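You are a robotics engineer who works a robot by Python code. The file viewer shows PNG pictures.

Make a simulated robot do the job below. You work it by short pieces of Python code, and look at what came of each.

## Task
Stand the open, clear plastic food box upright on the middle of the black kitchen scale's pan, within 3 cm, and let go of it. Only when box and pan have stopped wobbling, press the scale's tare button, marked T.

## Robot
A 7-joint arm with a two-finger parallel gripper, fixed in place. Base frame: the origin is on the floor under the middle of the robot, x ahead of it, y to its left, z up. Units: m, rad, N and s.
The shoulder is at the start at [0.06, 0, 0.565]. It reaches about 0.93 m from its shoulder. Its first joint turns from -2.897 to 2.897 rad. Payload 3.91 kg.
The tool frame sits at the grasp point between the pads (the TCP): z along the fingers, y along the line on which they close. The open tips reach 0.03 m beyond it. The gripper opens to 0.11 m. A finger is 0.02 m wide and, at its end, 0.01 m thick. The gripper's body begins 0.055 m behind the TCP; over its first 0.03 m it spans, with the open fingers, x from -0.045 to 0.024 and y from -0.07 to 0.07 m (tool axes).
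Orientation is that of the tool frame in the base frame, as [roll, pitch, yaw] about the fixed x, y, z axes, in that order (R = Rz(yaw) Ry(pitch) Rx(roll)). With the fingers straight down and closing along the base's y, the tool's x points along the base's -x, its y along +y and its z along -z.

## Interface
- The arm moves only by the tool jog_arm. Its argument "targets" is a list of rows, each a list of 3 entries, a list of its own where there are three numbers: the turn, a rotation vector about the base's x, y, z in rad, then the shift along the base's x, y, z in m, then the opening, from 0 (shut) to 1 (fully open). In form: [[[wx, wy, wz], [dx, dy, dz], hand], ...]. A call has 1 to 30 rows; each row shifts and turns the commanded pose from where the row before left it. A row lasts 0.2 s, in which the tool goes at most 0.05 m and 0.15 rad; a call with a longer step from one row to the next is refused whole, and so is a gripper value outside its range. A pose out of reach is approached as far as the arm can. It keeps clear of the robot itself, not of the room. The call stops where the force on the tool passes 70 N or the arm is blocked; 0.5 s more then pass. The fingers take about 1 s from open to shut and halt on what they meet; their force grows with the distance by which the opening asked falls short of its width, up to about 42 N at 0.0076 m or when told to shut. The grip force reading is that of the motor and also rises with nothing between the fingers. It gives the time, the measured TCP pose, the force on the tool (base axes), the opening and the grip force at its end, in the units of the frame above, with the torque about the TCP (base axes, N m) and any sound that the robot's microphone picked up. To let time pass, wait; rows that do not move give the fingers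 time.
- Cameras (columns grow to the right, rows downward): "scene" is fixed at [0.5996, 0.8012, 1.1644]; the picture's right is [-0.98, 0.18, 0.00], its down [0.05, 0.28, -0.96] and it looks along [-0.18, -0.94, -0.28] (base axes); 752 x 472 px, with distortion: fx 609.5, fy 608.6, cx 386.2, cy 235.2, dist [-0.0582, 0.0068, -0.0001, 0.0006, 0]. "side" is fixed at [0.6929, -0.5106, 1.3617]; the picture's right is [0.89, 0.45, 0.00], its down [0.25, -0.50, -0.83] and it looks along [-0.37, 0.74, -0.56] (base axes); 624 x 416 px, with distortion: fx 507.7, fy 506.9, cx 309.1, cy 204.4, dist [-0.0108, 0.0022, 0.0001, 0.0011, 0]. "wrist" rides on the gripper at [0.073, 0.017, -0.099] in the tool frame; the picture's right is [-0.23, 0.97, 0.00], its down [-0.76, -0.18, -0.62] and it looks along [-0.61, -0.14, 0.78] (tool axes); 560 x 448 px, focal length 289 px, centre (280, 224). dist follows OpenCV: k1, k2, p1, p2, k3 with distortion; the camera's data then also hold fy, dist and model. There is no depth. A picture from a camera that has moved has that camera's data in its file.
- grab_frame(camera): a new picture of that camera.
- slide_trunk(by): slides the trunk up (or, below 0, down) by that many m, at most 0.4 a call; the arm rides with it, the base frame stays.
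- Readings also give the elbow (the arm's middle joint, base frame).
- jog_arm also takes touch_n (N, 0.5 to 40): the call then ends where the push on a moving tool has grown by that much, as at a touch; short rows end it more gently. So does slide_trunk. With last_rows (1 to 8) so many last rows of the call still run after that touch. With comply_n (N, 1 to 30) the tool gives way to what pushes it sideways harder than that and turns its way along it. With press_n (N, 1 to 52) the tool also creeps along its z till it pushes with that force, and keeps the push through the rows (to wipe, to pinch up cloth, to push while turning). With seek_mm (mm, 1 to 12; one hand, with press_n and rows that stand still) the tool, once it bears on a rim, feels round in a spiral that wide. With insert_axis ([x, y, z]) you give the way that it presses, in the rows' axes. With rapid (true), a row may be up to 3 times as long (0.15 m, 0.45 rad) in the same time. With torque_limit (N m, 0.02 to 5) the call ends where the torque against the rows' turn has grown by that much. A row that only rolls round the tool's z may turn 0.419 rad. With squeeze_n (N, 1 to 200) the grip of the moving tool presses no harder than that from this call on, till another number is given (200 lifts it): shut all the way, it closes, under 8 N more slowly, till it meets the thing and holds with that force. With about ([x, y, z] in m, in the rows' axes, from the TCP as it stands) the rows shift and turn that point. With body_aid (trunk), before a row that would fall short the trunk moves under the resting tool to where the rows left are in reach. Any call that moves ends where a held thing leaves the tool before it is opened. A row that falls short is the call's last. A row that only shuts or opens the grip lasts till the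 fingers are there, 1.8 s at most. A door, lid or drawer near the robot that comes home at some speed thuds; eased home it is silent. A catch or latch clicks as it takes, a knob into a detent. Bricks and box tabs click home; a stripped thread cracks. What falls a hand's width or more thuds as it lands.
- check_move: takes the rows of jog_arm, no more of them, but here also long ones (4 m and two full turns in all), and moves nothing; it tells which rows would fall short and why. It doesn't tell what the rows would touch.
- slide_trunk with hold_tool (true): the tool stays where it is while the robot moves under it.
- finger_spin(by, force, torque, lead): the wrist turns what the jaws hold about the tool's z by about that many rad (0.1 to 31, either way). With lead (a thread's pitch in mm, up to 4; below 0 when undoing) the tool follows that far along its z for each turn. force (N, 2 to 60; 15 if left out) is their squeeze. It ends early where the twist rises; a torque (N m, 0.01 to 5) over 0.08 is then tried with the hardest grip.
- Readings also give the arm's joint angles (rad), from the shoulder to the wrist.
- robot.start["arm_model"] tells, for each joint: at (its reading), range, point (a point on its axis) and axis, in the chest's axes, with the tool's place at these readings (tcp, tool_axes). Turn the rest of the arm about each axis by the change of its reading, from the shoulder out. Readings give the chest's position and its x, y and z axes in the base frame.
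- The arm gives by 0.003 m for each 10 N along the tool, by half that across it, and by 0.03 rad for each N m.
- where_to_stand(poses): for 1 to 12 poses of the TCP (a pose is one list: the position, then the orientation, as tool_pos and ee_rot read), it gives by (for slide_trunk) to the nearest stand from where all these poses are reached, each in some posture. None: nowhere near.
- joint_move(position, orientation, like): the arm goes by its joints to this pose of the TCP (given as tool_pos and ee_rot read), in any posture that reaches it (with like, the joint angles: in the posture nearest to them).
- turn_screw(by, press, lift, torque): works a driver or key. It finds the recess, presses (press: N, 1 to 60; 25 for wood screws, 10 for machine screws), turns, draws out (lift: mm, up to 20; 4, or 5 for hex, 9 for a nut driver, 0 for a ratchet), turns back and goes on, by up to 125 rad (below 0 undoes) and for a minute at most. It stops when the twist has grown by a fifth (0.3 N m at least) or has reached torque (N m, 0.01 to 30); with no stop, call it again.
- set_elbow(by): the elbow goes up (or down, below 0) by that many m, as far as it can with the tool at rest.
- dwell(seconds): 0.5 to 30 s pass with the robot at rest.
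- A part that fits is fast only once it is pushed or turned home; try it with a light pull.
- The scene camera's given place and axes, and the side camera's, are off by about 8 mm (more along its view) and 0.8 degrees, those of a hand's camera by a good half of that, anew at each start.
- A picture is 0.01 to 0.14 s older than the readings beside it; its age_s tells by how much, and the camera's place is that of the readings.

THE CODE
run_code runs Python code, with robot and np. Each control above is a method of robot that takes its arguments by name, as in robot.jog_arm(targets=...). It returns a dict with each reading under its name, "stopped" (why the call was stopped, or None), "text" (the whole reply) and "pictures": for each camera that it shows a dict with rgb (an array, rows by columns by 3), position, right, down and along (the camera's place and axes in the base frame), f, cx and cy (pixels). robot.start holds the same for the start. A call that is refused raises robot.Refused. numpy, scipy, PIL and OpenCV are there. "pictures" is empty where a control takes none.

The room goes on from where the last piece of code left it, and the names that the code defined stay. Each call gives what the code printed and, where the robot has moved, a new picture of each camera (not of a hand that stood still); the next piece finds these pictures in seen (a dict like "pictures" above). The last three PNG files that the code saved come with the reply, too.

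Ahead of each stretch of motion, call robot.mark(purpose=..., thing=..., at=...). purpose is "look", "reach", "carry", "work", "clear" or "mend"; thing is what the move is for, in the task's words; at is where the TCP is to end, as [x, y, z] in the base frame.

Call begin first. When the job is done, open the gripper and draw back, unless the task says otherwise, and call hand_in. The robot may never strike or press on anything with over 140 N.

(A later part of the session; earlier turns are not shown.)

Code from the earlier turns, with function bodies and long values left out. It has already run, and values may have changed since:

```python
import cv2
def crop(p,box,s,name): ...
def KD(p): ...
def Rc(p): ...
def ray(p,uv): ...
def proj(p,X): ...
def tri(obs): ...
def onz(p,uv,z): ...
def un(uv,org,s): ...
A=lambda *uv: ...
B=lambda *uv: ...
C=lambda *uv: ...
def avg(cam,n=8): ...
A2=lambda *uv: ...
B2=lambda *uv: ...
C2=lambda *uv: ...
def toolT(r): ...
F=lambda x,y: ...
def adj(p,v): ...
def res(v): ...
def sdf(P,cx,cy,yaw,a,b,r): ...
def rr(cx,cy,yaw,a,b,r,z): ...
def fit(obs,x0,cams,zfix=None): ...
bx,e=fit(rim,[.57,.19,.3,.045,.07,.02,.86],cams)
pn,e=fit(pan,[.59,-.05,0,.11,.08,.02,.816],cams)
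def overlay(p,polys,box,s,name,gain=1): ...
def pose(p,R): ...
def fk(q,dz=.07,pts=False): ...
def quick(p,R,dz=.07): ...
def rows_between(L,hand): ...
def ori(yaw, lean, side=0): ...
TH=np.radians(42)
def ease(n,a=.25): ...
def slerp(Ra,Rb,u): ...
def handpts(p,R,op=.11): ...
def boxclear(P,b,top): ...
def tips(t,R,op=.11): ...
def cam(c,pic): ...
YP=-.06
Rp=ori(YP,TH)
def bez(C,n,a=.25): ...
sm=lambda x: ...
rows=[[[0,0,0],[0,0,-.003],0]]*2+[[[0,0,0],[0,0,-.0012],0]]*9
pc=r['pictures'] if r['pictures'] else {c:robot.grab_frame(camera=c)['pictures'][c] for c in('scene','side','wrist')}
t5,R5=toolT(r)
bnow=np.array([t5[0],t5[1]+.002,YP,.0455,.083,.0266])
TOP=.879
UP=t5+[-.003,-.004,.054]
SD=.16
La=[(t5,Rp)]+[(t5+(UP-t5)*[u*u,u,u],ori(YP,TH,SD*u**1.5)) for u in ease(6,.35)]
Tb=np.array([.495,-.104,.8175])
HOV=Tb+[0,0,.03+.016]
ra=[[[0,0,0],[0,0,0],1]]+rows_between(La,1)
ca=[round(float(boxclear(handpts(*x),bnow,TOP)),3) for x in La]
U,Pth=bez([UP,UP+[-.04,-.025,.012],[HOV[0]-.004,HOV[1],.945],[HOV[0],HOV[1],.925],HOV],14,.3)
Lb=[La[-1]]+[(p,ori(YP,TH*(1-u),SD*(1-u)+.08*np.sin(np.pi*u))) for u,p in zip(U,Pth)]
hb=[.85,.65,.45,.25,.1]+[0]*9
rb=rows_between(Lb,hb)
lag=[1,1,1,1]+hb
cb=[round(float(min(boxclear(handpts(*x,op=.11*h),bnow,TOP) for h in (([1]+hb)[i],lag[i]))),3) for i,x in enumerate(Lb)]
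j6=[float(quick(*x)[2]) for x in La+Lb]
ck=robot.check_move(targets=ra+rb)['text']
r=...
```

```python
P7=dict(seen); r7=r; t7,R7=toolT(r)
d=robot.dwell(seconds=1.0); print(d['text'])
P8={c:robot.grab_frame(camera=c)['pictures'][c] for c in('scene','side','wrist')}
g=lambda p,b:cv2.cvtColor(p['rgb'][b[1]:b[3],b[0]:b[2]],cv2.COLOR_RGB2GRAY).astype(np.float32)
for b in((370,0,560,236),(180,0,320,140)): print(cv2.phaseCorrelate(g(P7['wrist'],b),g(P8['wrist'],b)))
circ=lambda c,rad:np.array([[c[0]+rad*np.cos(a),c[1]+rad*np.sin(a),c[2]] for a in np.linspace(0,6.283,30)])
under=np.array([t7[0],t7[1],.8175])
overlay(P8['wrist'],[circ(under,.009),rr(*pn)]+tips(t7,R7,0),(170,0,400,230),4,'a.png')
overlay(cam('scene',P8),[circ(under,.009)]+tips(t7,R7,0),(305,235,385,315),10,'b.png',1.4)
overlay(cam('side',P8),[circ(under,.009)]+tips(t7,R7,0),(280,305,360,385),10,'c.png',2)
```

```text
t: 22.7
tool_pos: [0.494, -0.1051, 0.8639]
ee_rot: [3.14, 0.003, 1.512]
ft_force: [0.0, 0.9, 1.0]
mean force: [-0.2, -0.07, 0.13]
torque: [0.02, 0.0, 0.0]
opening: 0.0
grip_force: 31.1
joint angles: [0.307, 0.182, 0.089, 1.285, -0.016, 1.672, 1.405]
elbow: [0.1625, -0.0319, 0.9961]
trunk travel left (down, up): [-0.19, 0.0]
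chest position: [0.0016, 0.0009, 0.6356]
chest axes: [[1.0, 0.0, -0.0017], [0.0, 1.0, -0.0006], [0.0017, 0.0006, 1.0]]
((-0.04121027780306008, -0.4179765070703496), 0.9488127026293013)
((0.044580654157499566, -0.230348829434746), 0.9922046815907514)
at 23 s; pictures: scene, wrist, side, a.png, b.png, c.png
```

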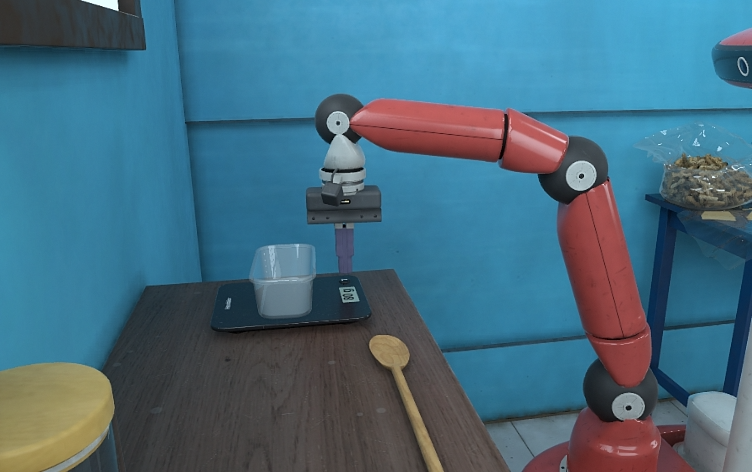

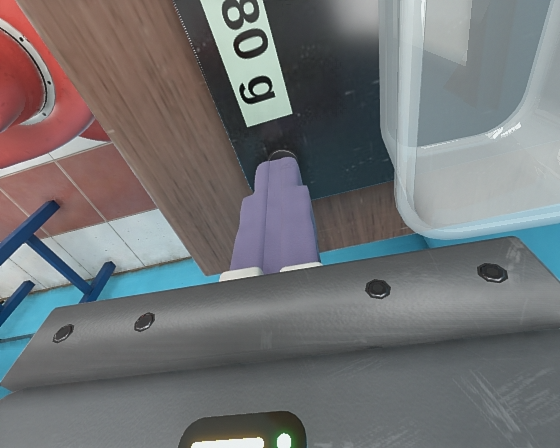

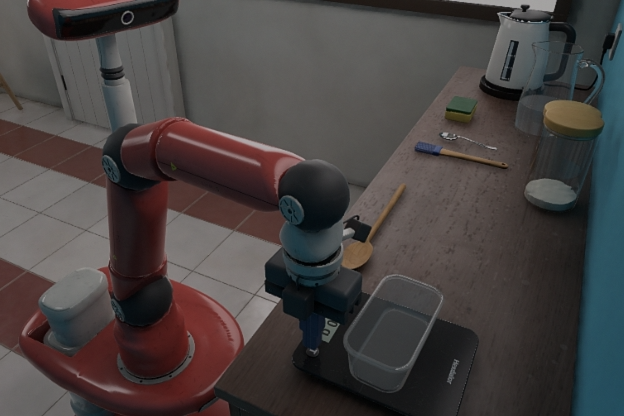

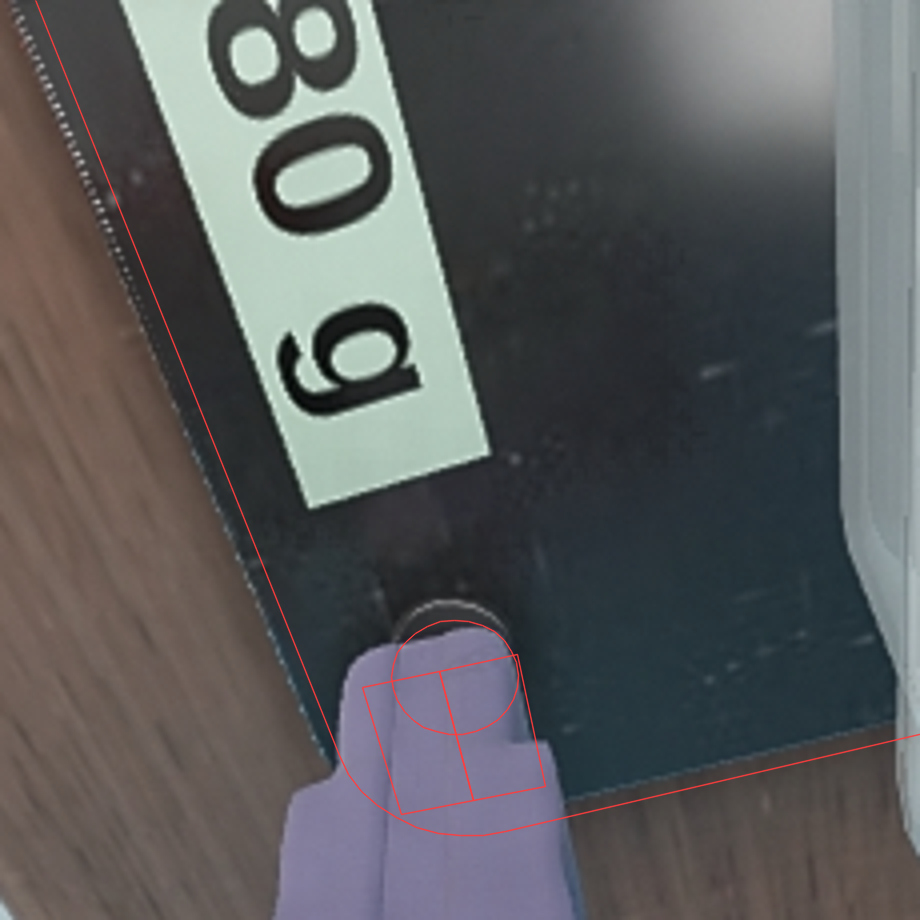

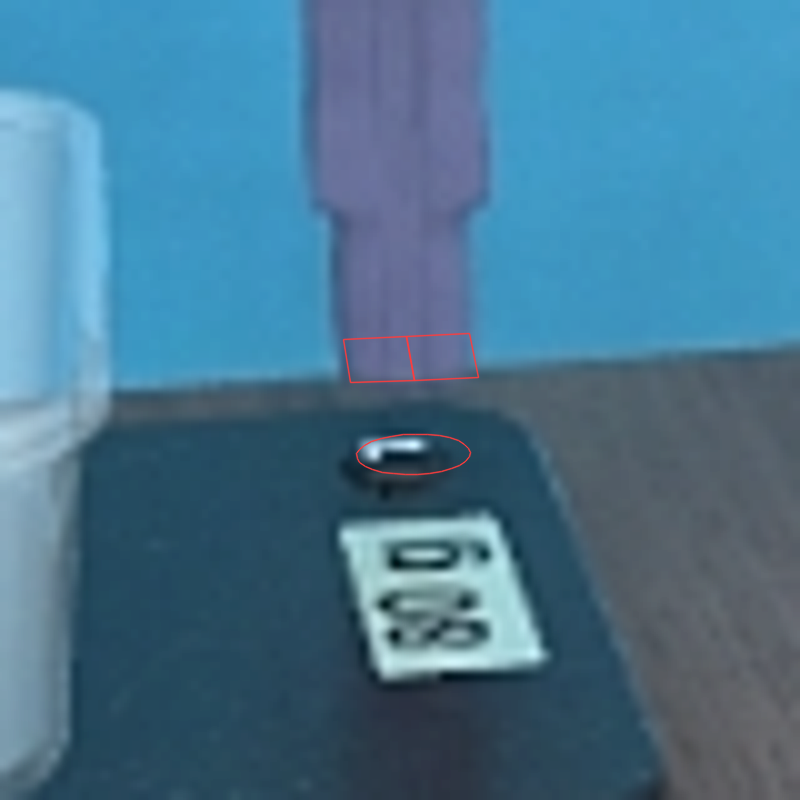

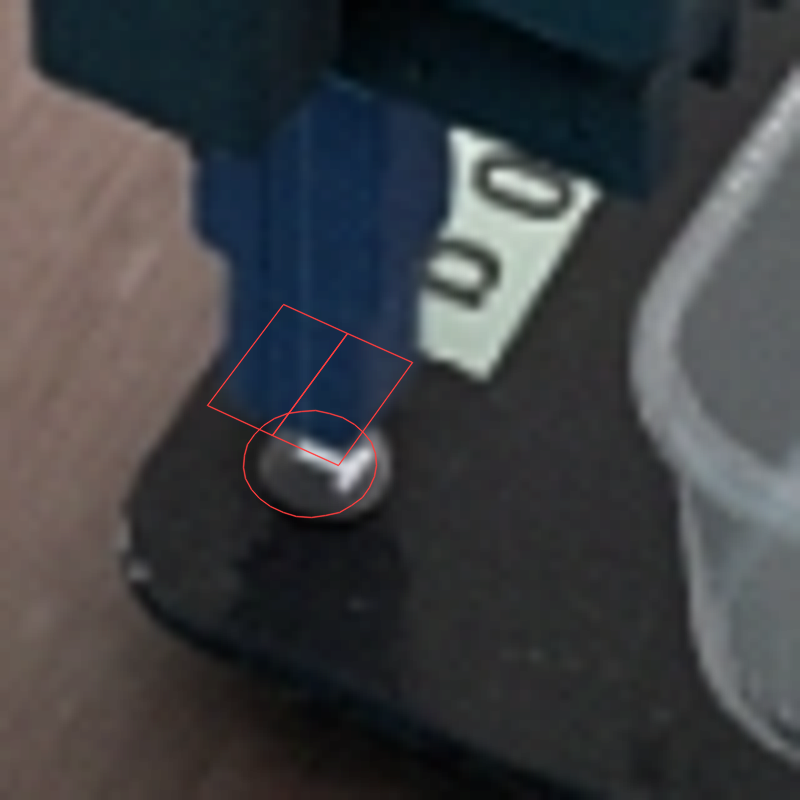

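```python
robot.mark(purpose='work',thing="scale's tare button, marked T",at=[.4955,-.106,.845])
Z=[0,0,0]
rows=[[Z,[.0005,-.0003,-.004],0]]*3+[[Z,[0,0,-.0012],0]]*10+[[Z,[0,0,.005],0],[Z,[0,0,.012],0],[Z,[0,0,.008],0]]
r=robot.jog_arm(targets=rows,touch_n=4,last_rows=3);print(r['text'])
```

```text
t: 26.0
tool_pos: [0.4961, -0.1024, 0.8729]
ee_rot: [3.14, 0.003, 1.512]
ft_force: [1.3, -0.4, 0.8]
torque: [0.02, 0.01, 0.04]
opening: 0.0
grip_force: 31.4
joint angles: [0.302, 0.192, 0.086, 1.246, -0.016, 1.702, 1.407]
elbow: [0.163, -0.0284, 0.9975]
joints allow a turn about the tool's z of: [1.571, -4.538]
a touch in row 9; it went on from row 14
trunk travel left (down, up): [-0.19, 0.0]
chest position: [0.0016, 0.0009, 0.6355]
chest axes: [[1.0, 0.0001, -0.0017], [-0.0001, 1.0, -0.0006], [0.0017, 0.0006, 1.0]]
heard: click
at 26 s; pictures: scene, wrist, side
```

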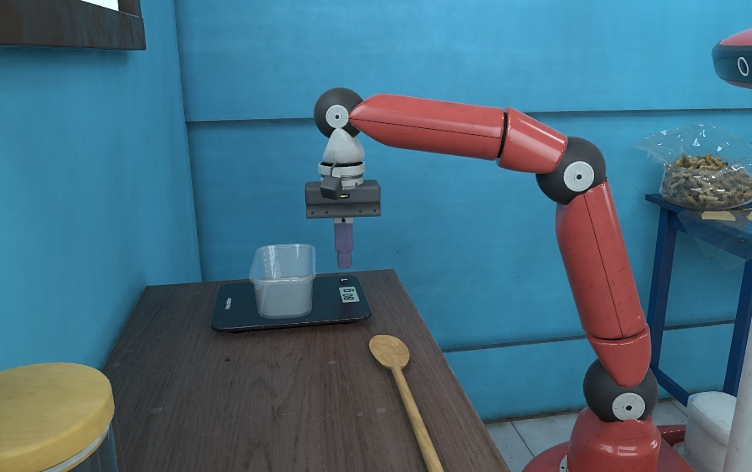

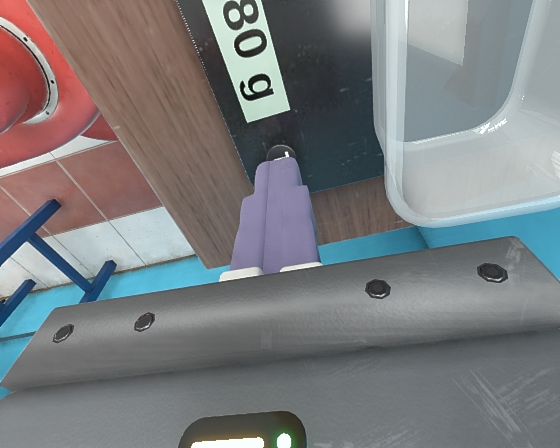

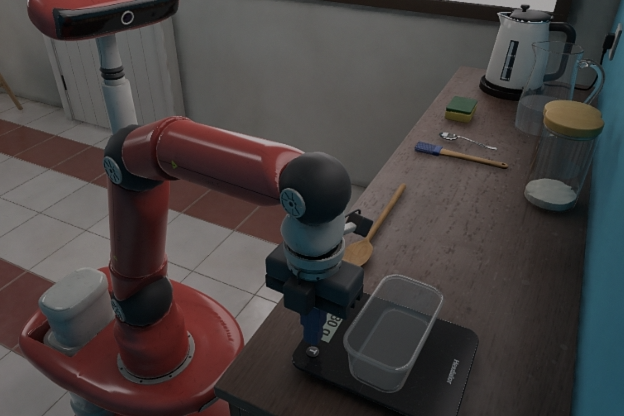

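```python
d=robot.dwell(seconds=1.5); print(d['text'])
```

```text
t: 27.5
tool_pos: [0.4958, -0.1034, 0.8744]
ee_rot: [3.14, 0.003, 1.512]
ft_force: [0.3, 0.1, 0.5]
mean force: [-0.02, -0.06, 0.12]
torque: [0.03, 0.03, 0.01]
opening: 0.0
grip_force: 31.7
joint angles: [0.302, 0.194, 0.084, 1.243, -0.016, 1.702, 1.407]
elbow: [0.164, -0.0296, 0.9949]
trunk travel left (down, up): [-0.19, 0.0]
chest position: [0.0016, 0.0008, 0.6356]
chest axes: [[1.0, 0.0, -0.0017], [0.0, 1.0, -0.0006], [0.0017, 0.0006, 1.0]]
at 27 s; pictures: scene, wrist, side
```

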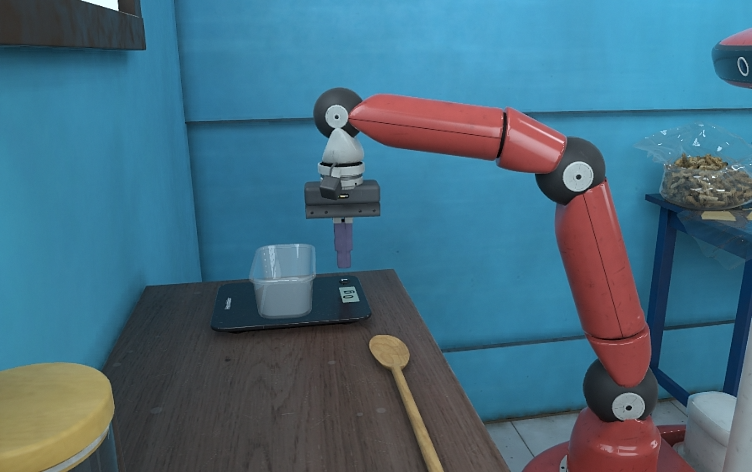

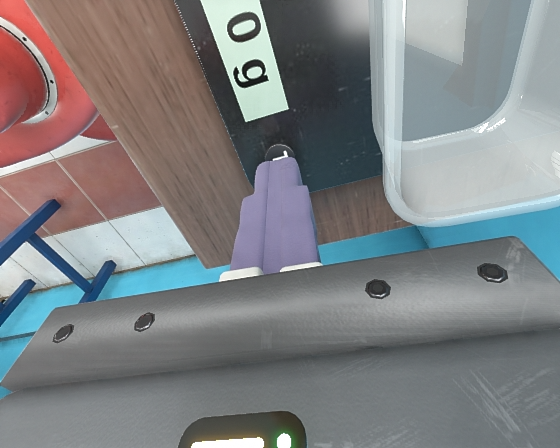

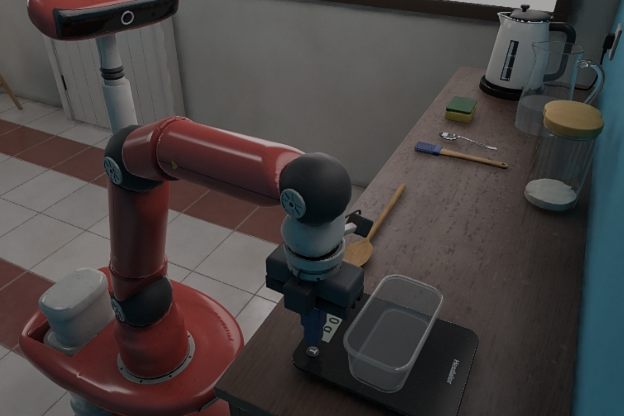

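```python
t9,R9=toolT(d); END=np.array([.355,-.09,.915])
L=[(t9,R9)]+[(t9+(END-t9)*[u,u,1-(1-u)**2],R9) for u in ease(9,.33)]
h=[0,0,0,.2,.4,.6,.8,1,1]; rows=rows_between(L,h)
cl=[round(float(boxclear(handpts(*x,op=.11*hh),bnow,TOP)),3) for x,hh in zip(L,h+[1])]
j6=[float(quick(*x)[2]) for x in L];ck=robot.check_move(targets=rows)['text'];print(cl,j6,ck)
if ck.startswith('every') and min(cl)>.02:
    robot.mark(purpose='clear',thing='black kitchen scale',at=END.tolist())
    r=robot.jog_arm(targets=rows);print(r['text'])
PF={c:robot.grab_frame(camera=c)['pictures'][c] for c in('scene','side')}
polys=[rr(*pn),rr(.590,-.048,YP,*bx[3:6],.8755),circ([pn[0],pn[1],pn[6]],.03),circ([.590,-.048,pn[6]],.002)]
overlay(cam('scene',PF),polys,(200,225,390,345),6,'a.png',1.3)
overlay(cam('side',PF),polys,(280,260,495,416),5,'b.png',1.7)
```

```text
[0.033, 0.037, 0.049, 0.058, 0.07, 0.083, 0.095, 0.104, 0.116, 0.12] [1.82, 1.82, 1.83, 1.84, 1.86, 1.87, 1.88, 1.89, 1.89, 1.89] every row is in reach
t: 30.0
tool_pos: [0.3539, -0.091, 0.9162]
ee_rot: [3.139, 0.005, 1.513]
ft_force: [0.3, 0.0, -0.3]
torque: [-0.02, -0.02, -0.01]
opening: 0.11
grip_force: 0.1
joint angles: [0.34, -0.161, 0.033, 1.522, 0.002, 1.778, 1.321]
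elbow: [0.0387, 0.0102, 1.0086]
joints allow a turn about the tool's z of: [1.745, -4.363]
trunk travel left (down, up): [-0.19, 0.0]
chest position: [-0.0003, 0.0009, 0.6362]
chest axes: [[1.0, 0.0, -0.0005], [0.0, 1.0, -0.0008], [0.0005, 0.0008, 1.0]]
at 30 s; pictures: scene, wrist, side, a.png, b.png
```

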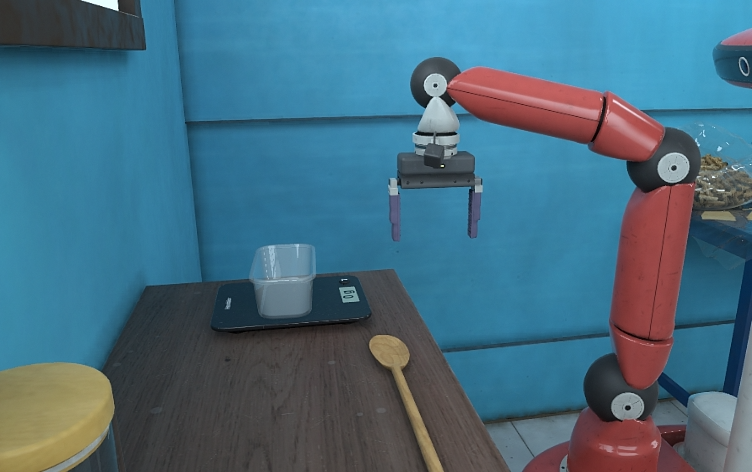

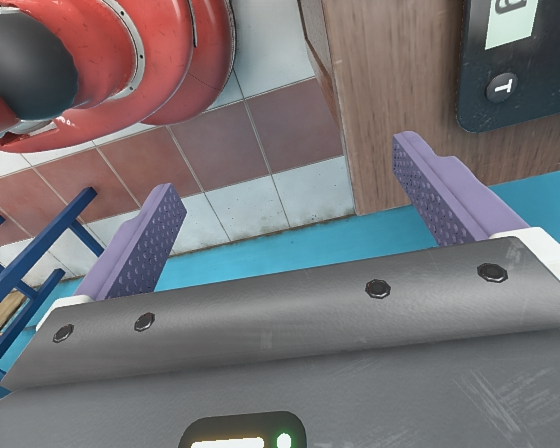

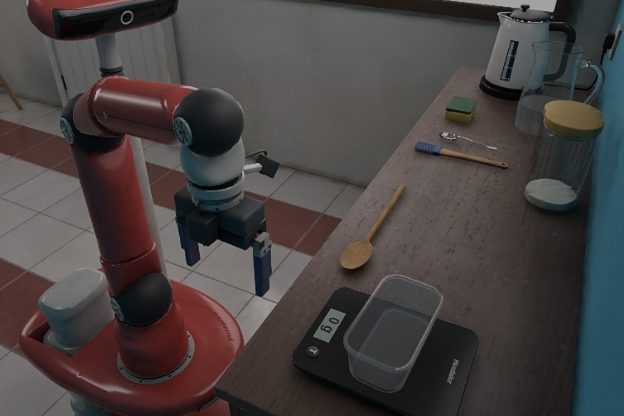

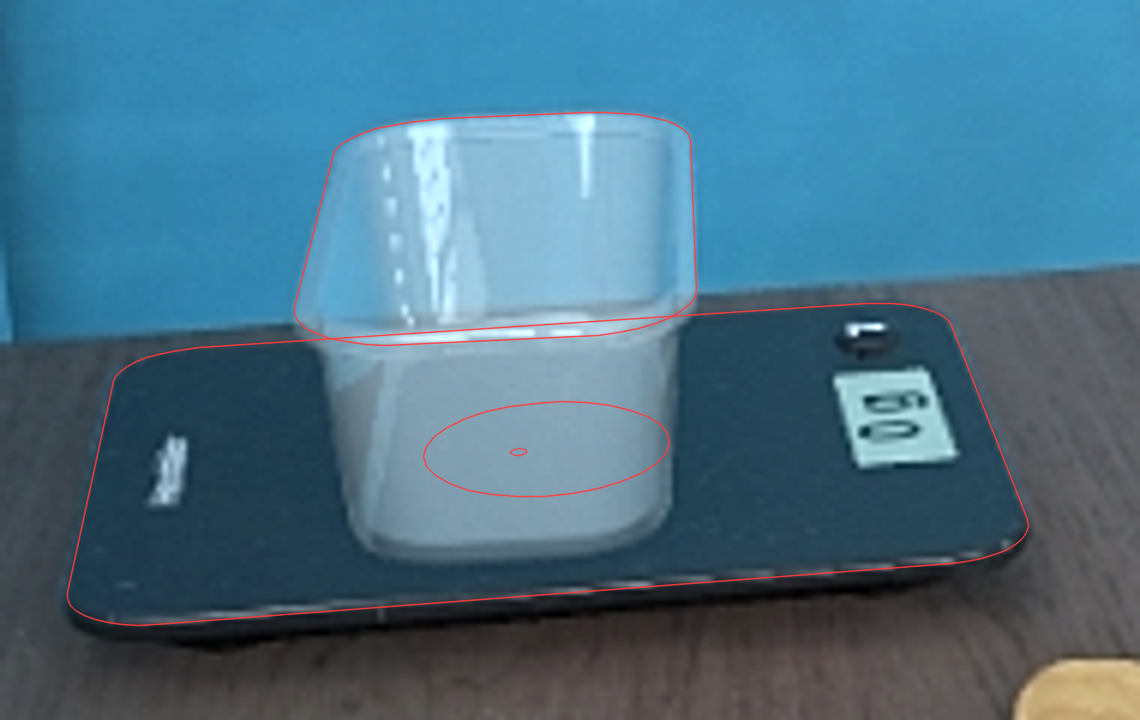

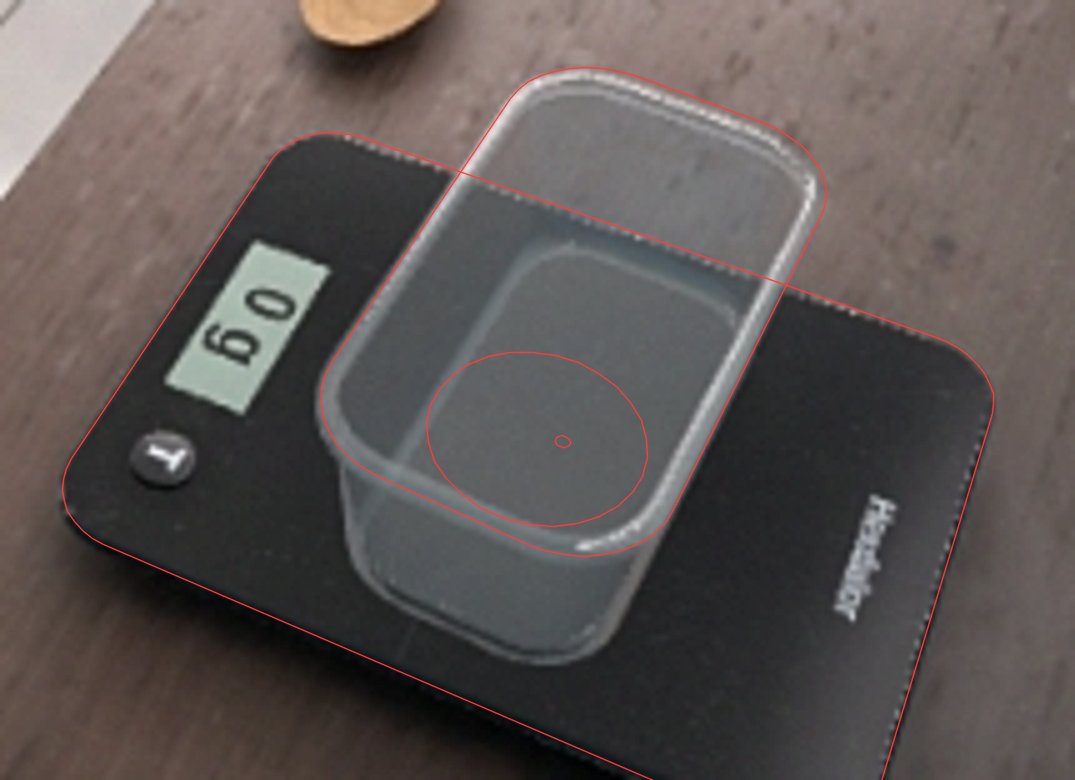

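Request:
hand_in()

```text
Handed in.
```

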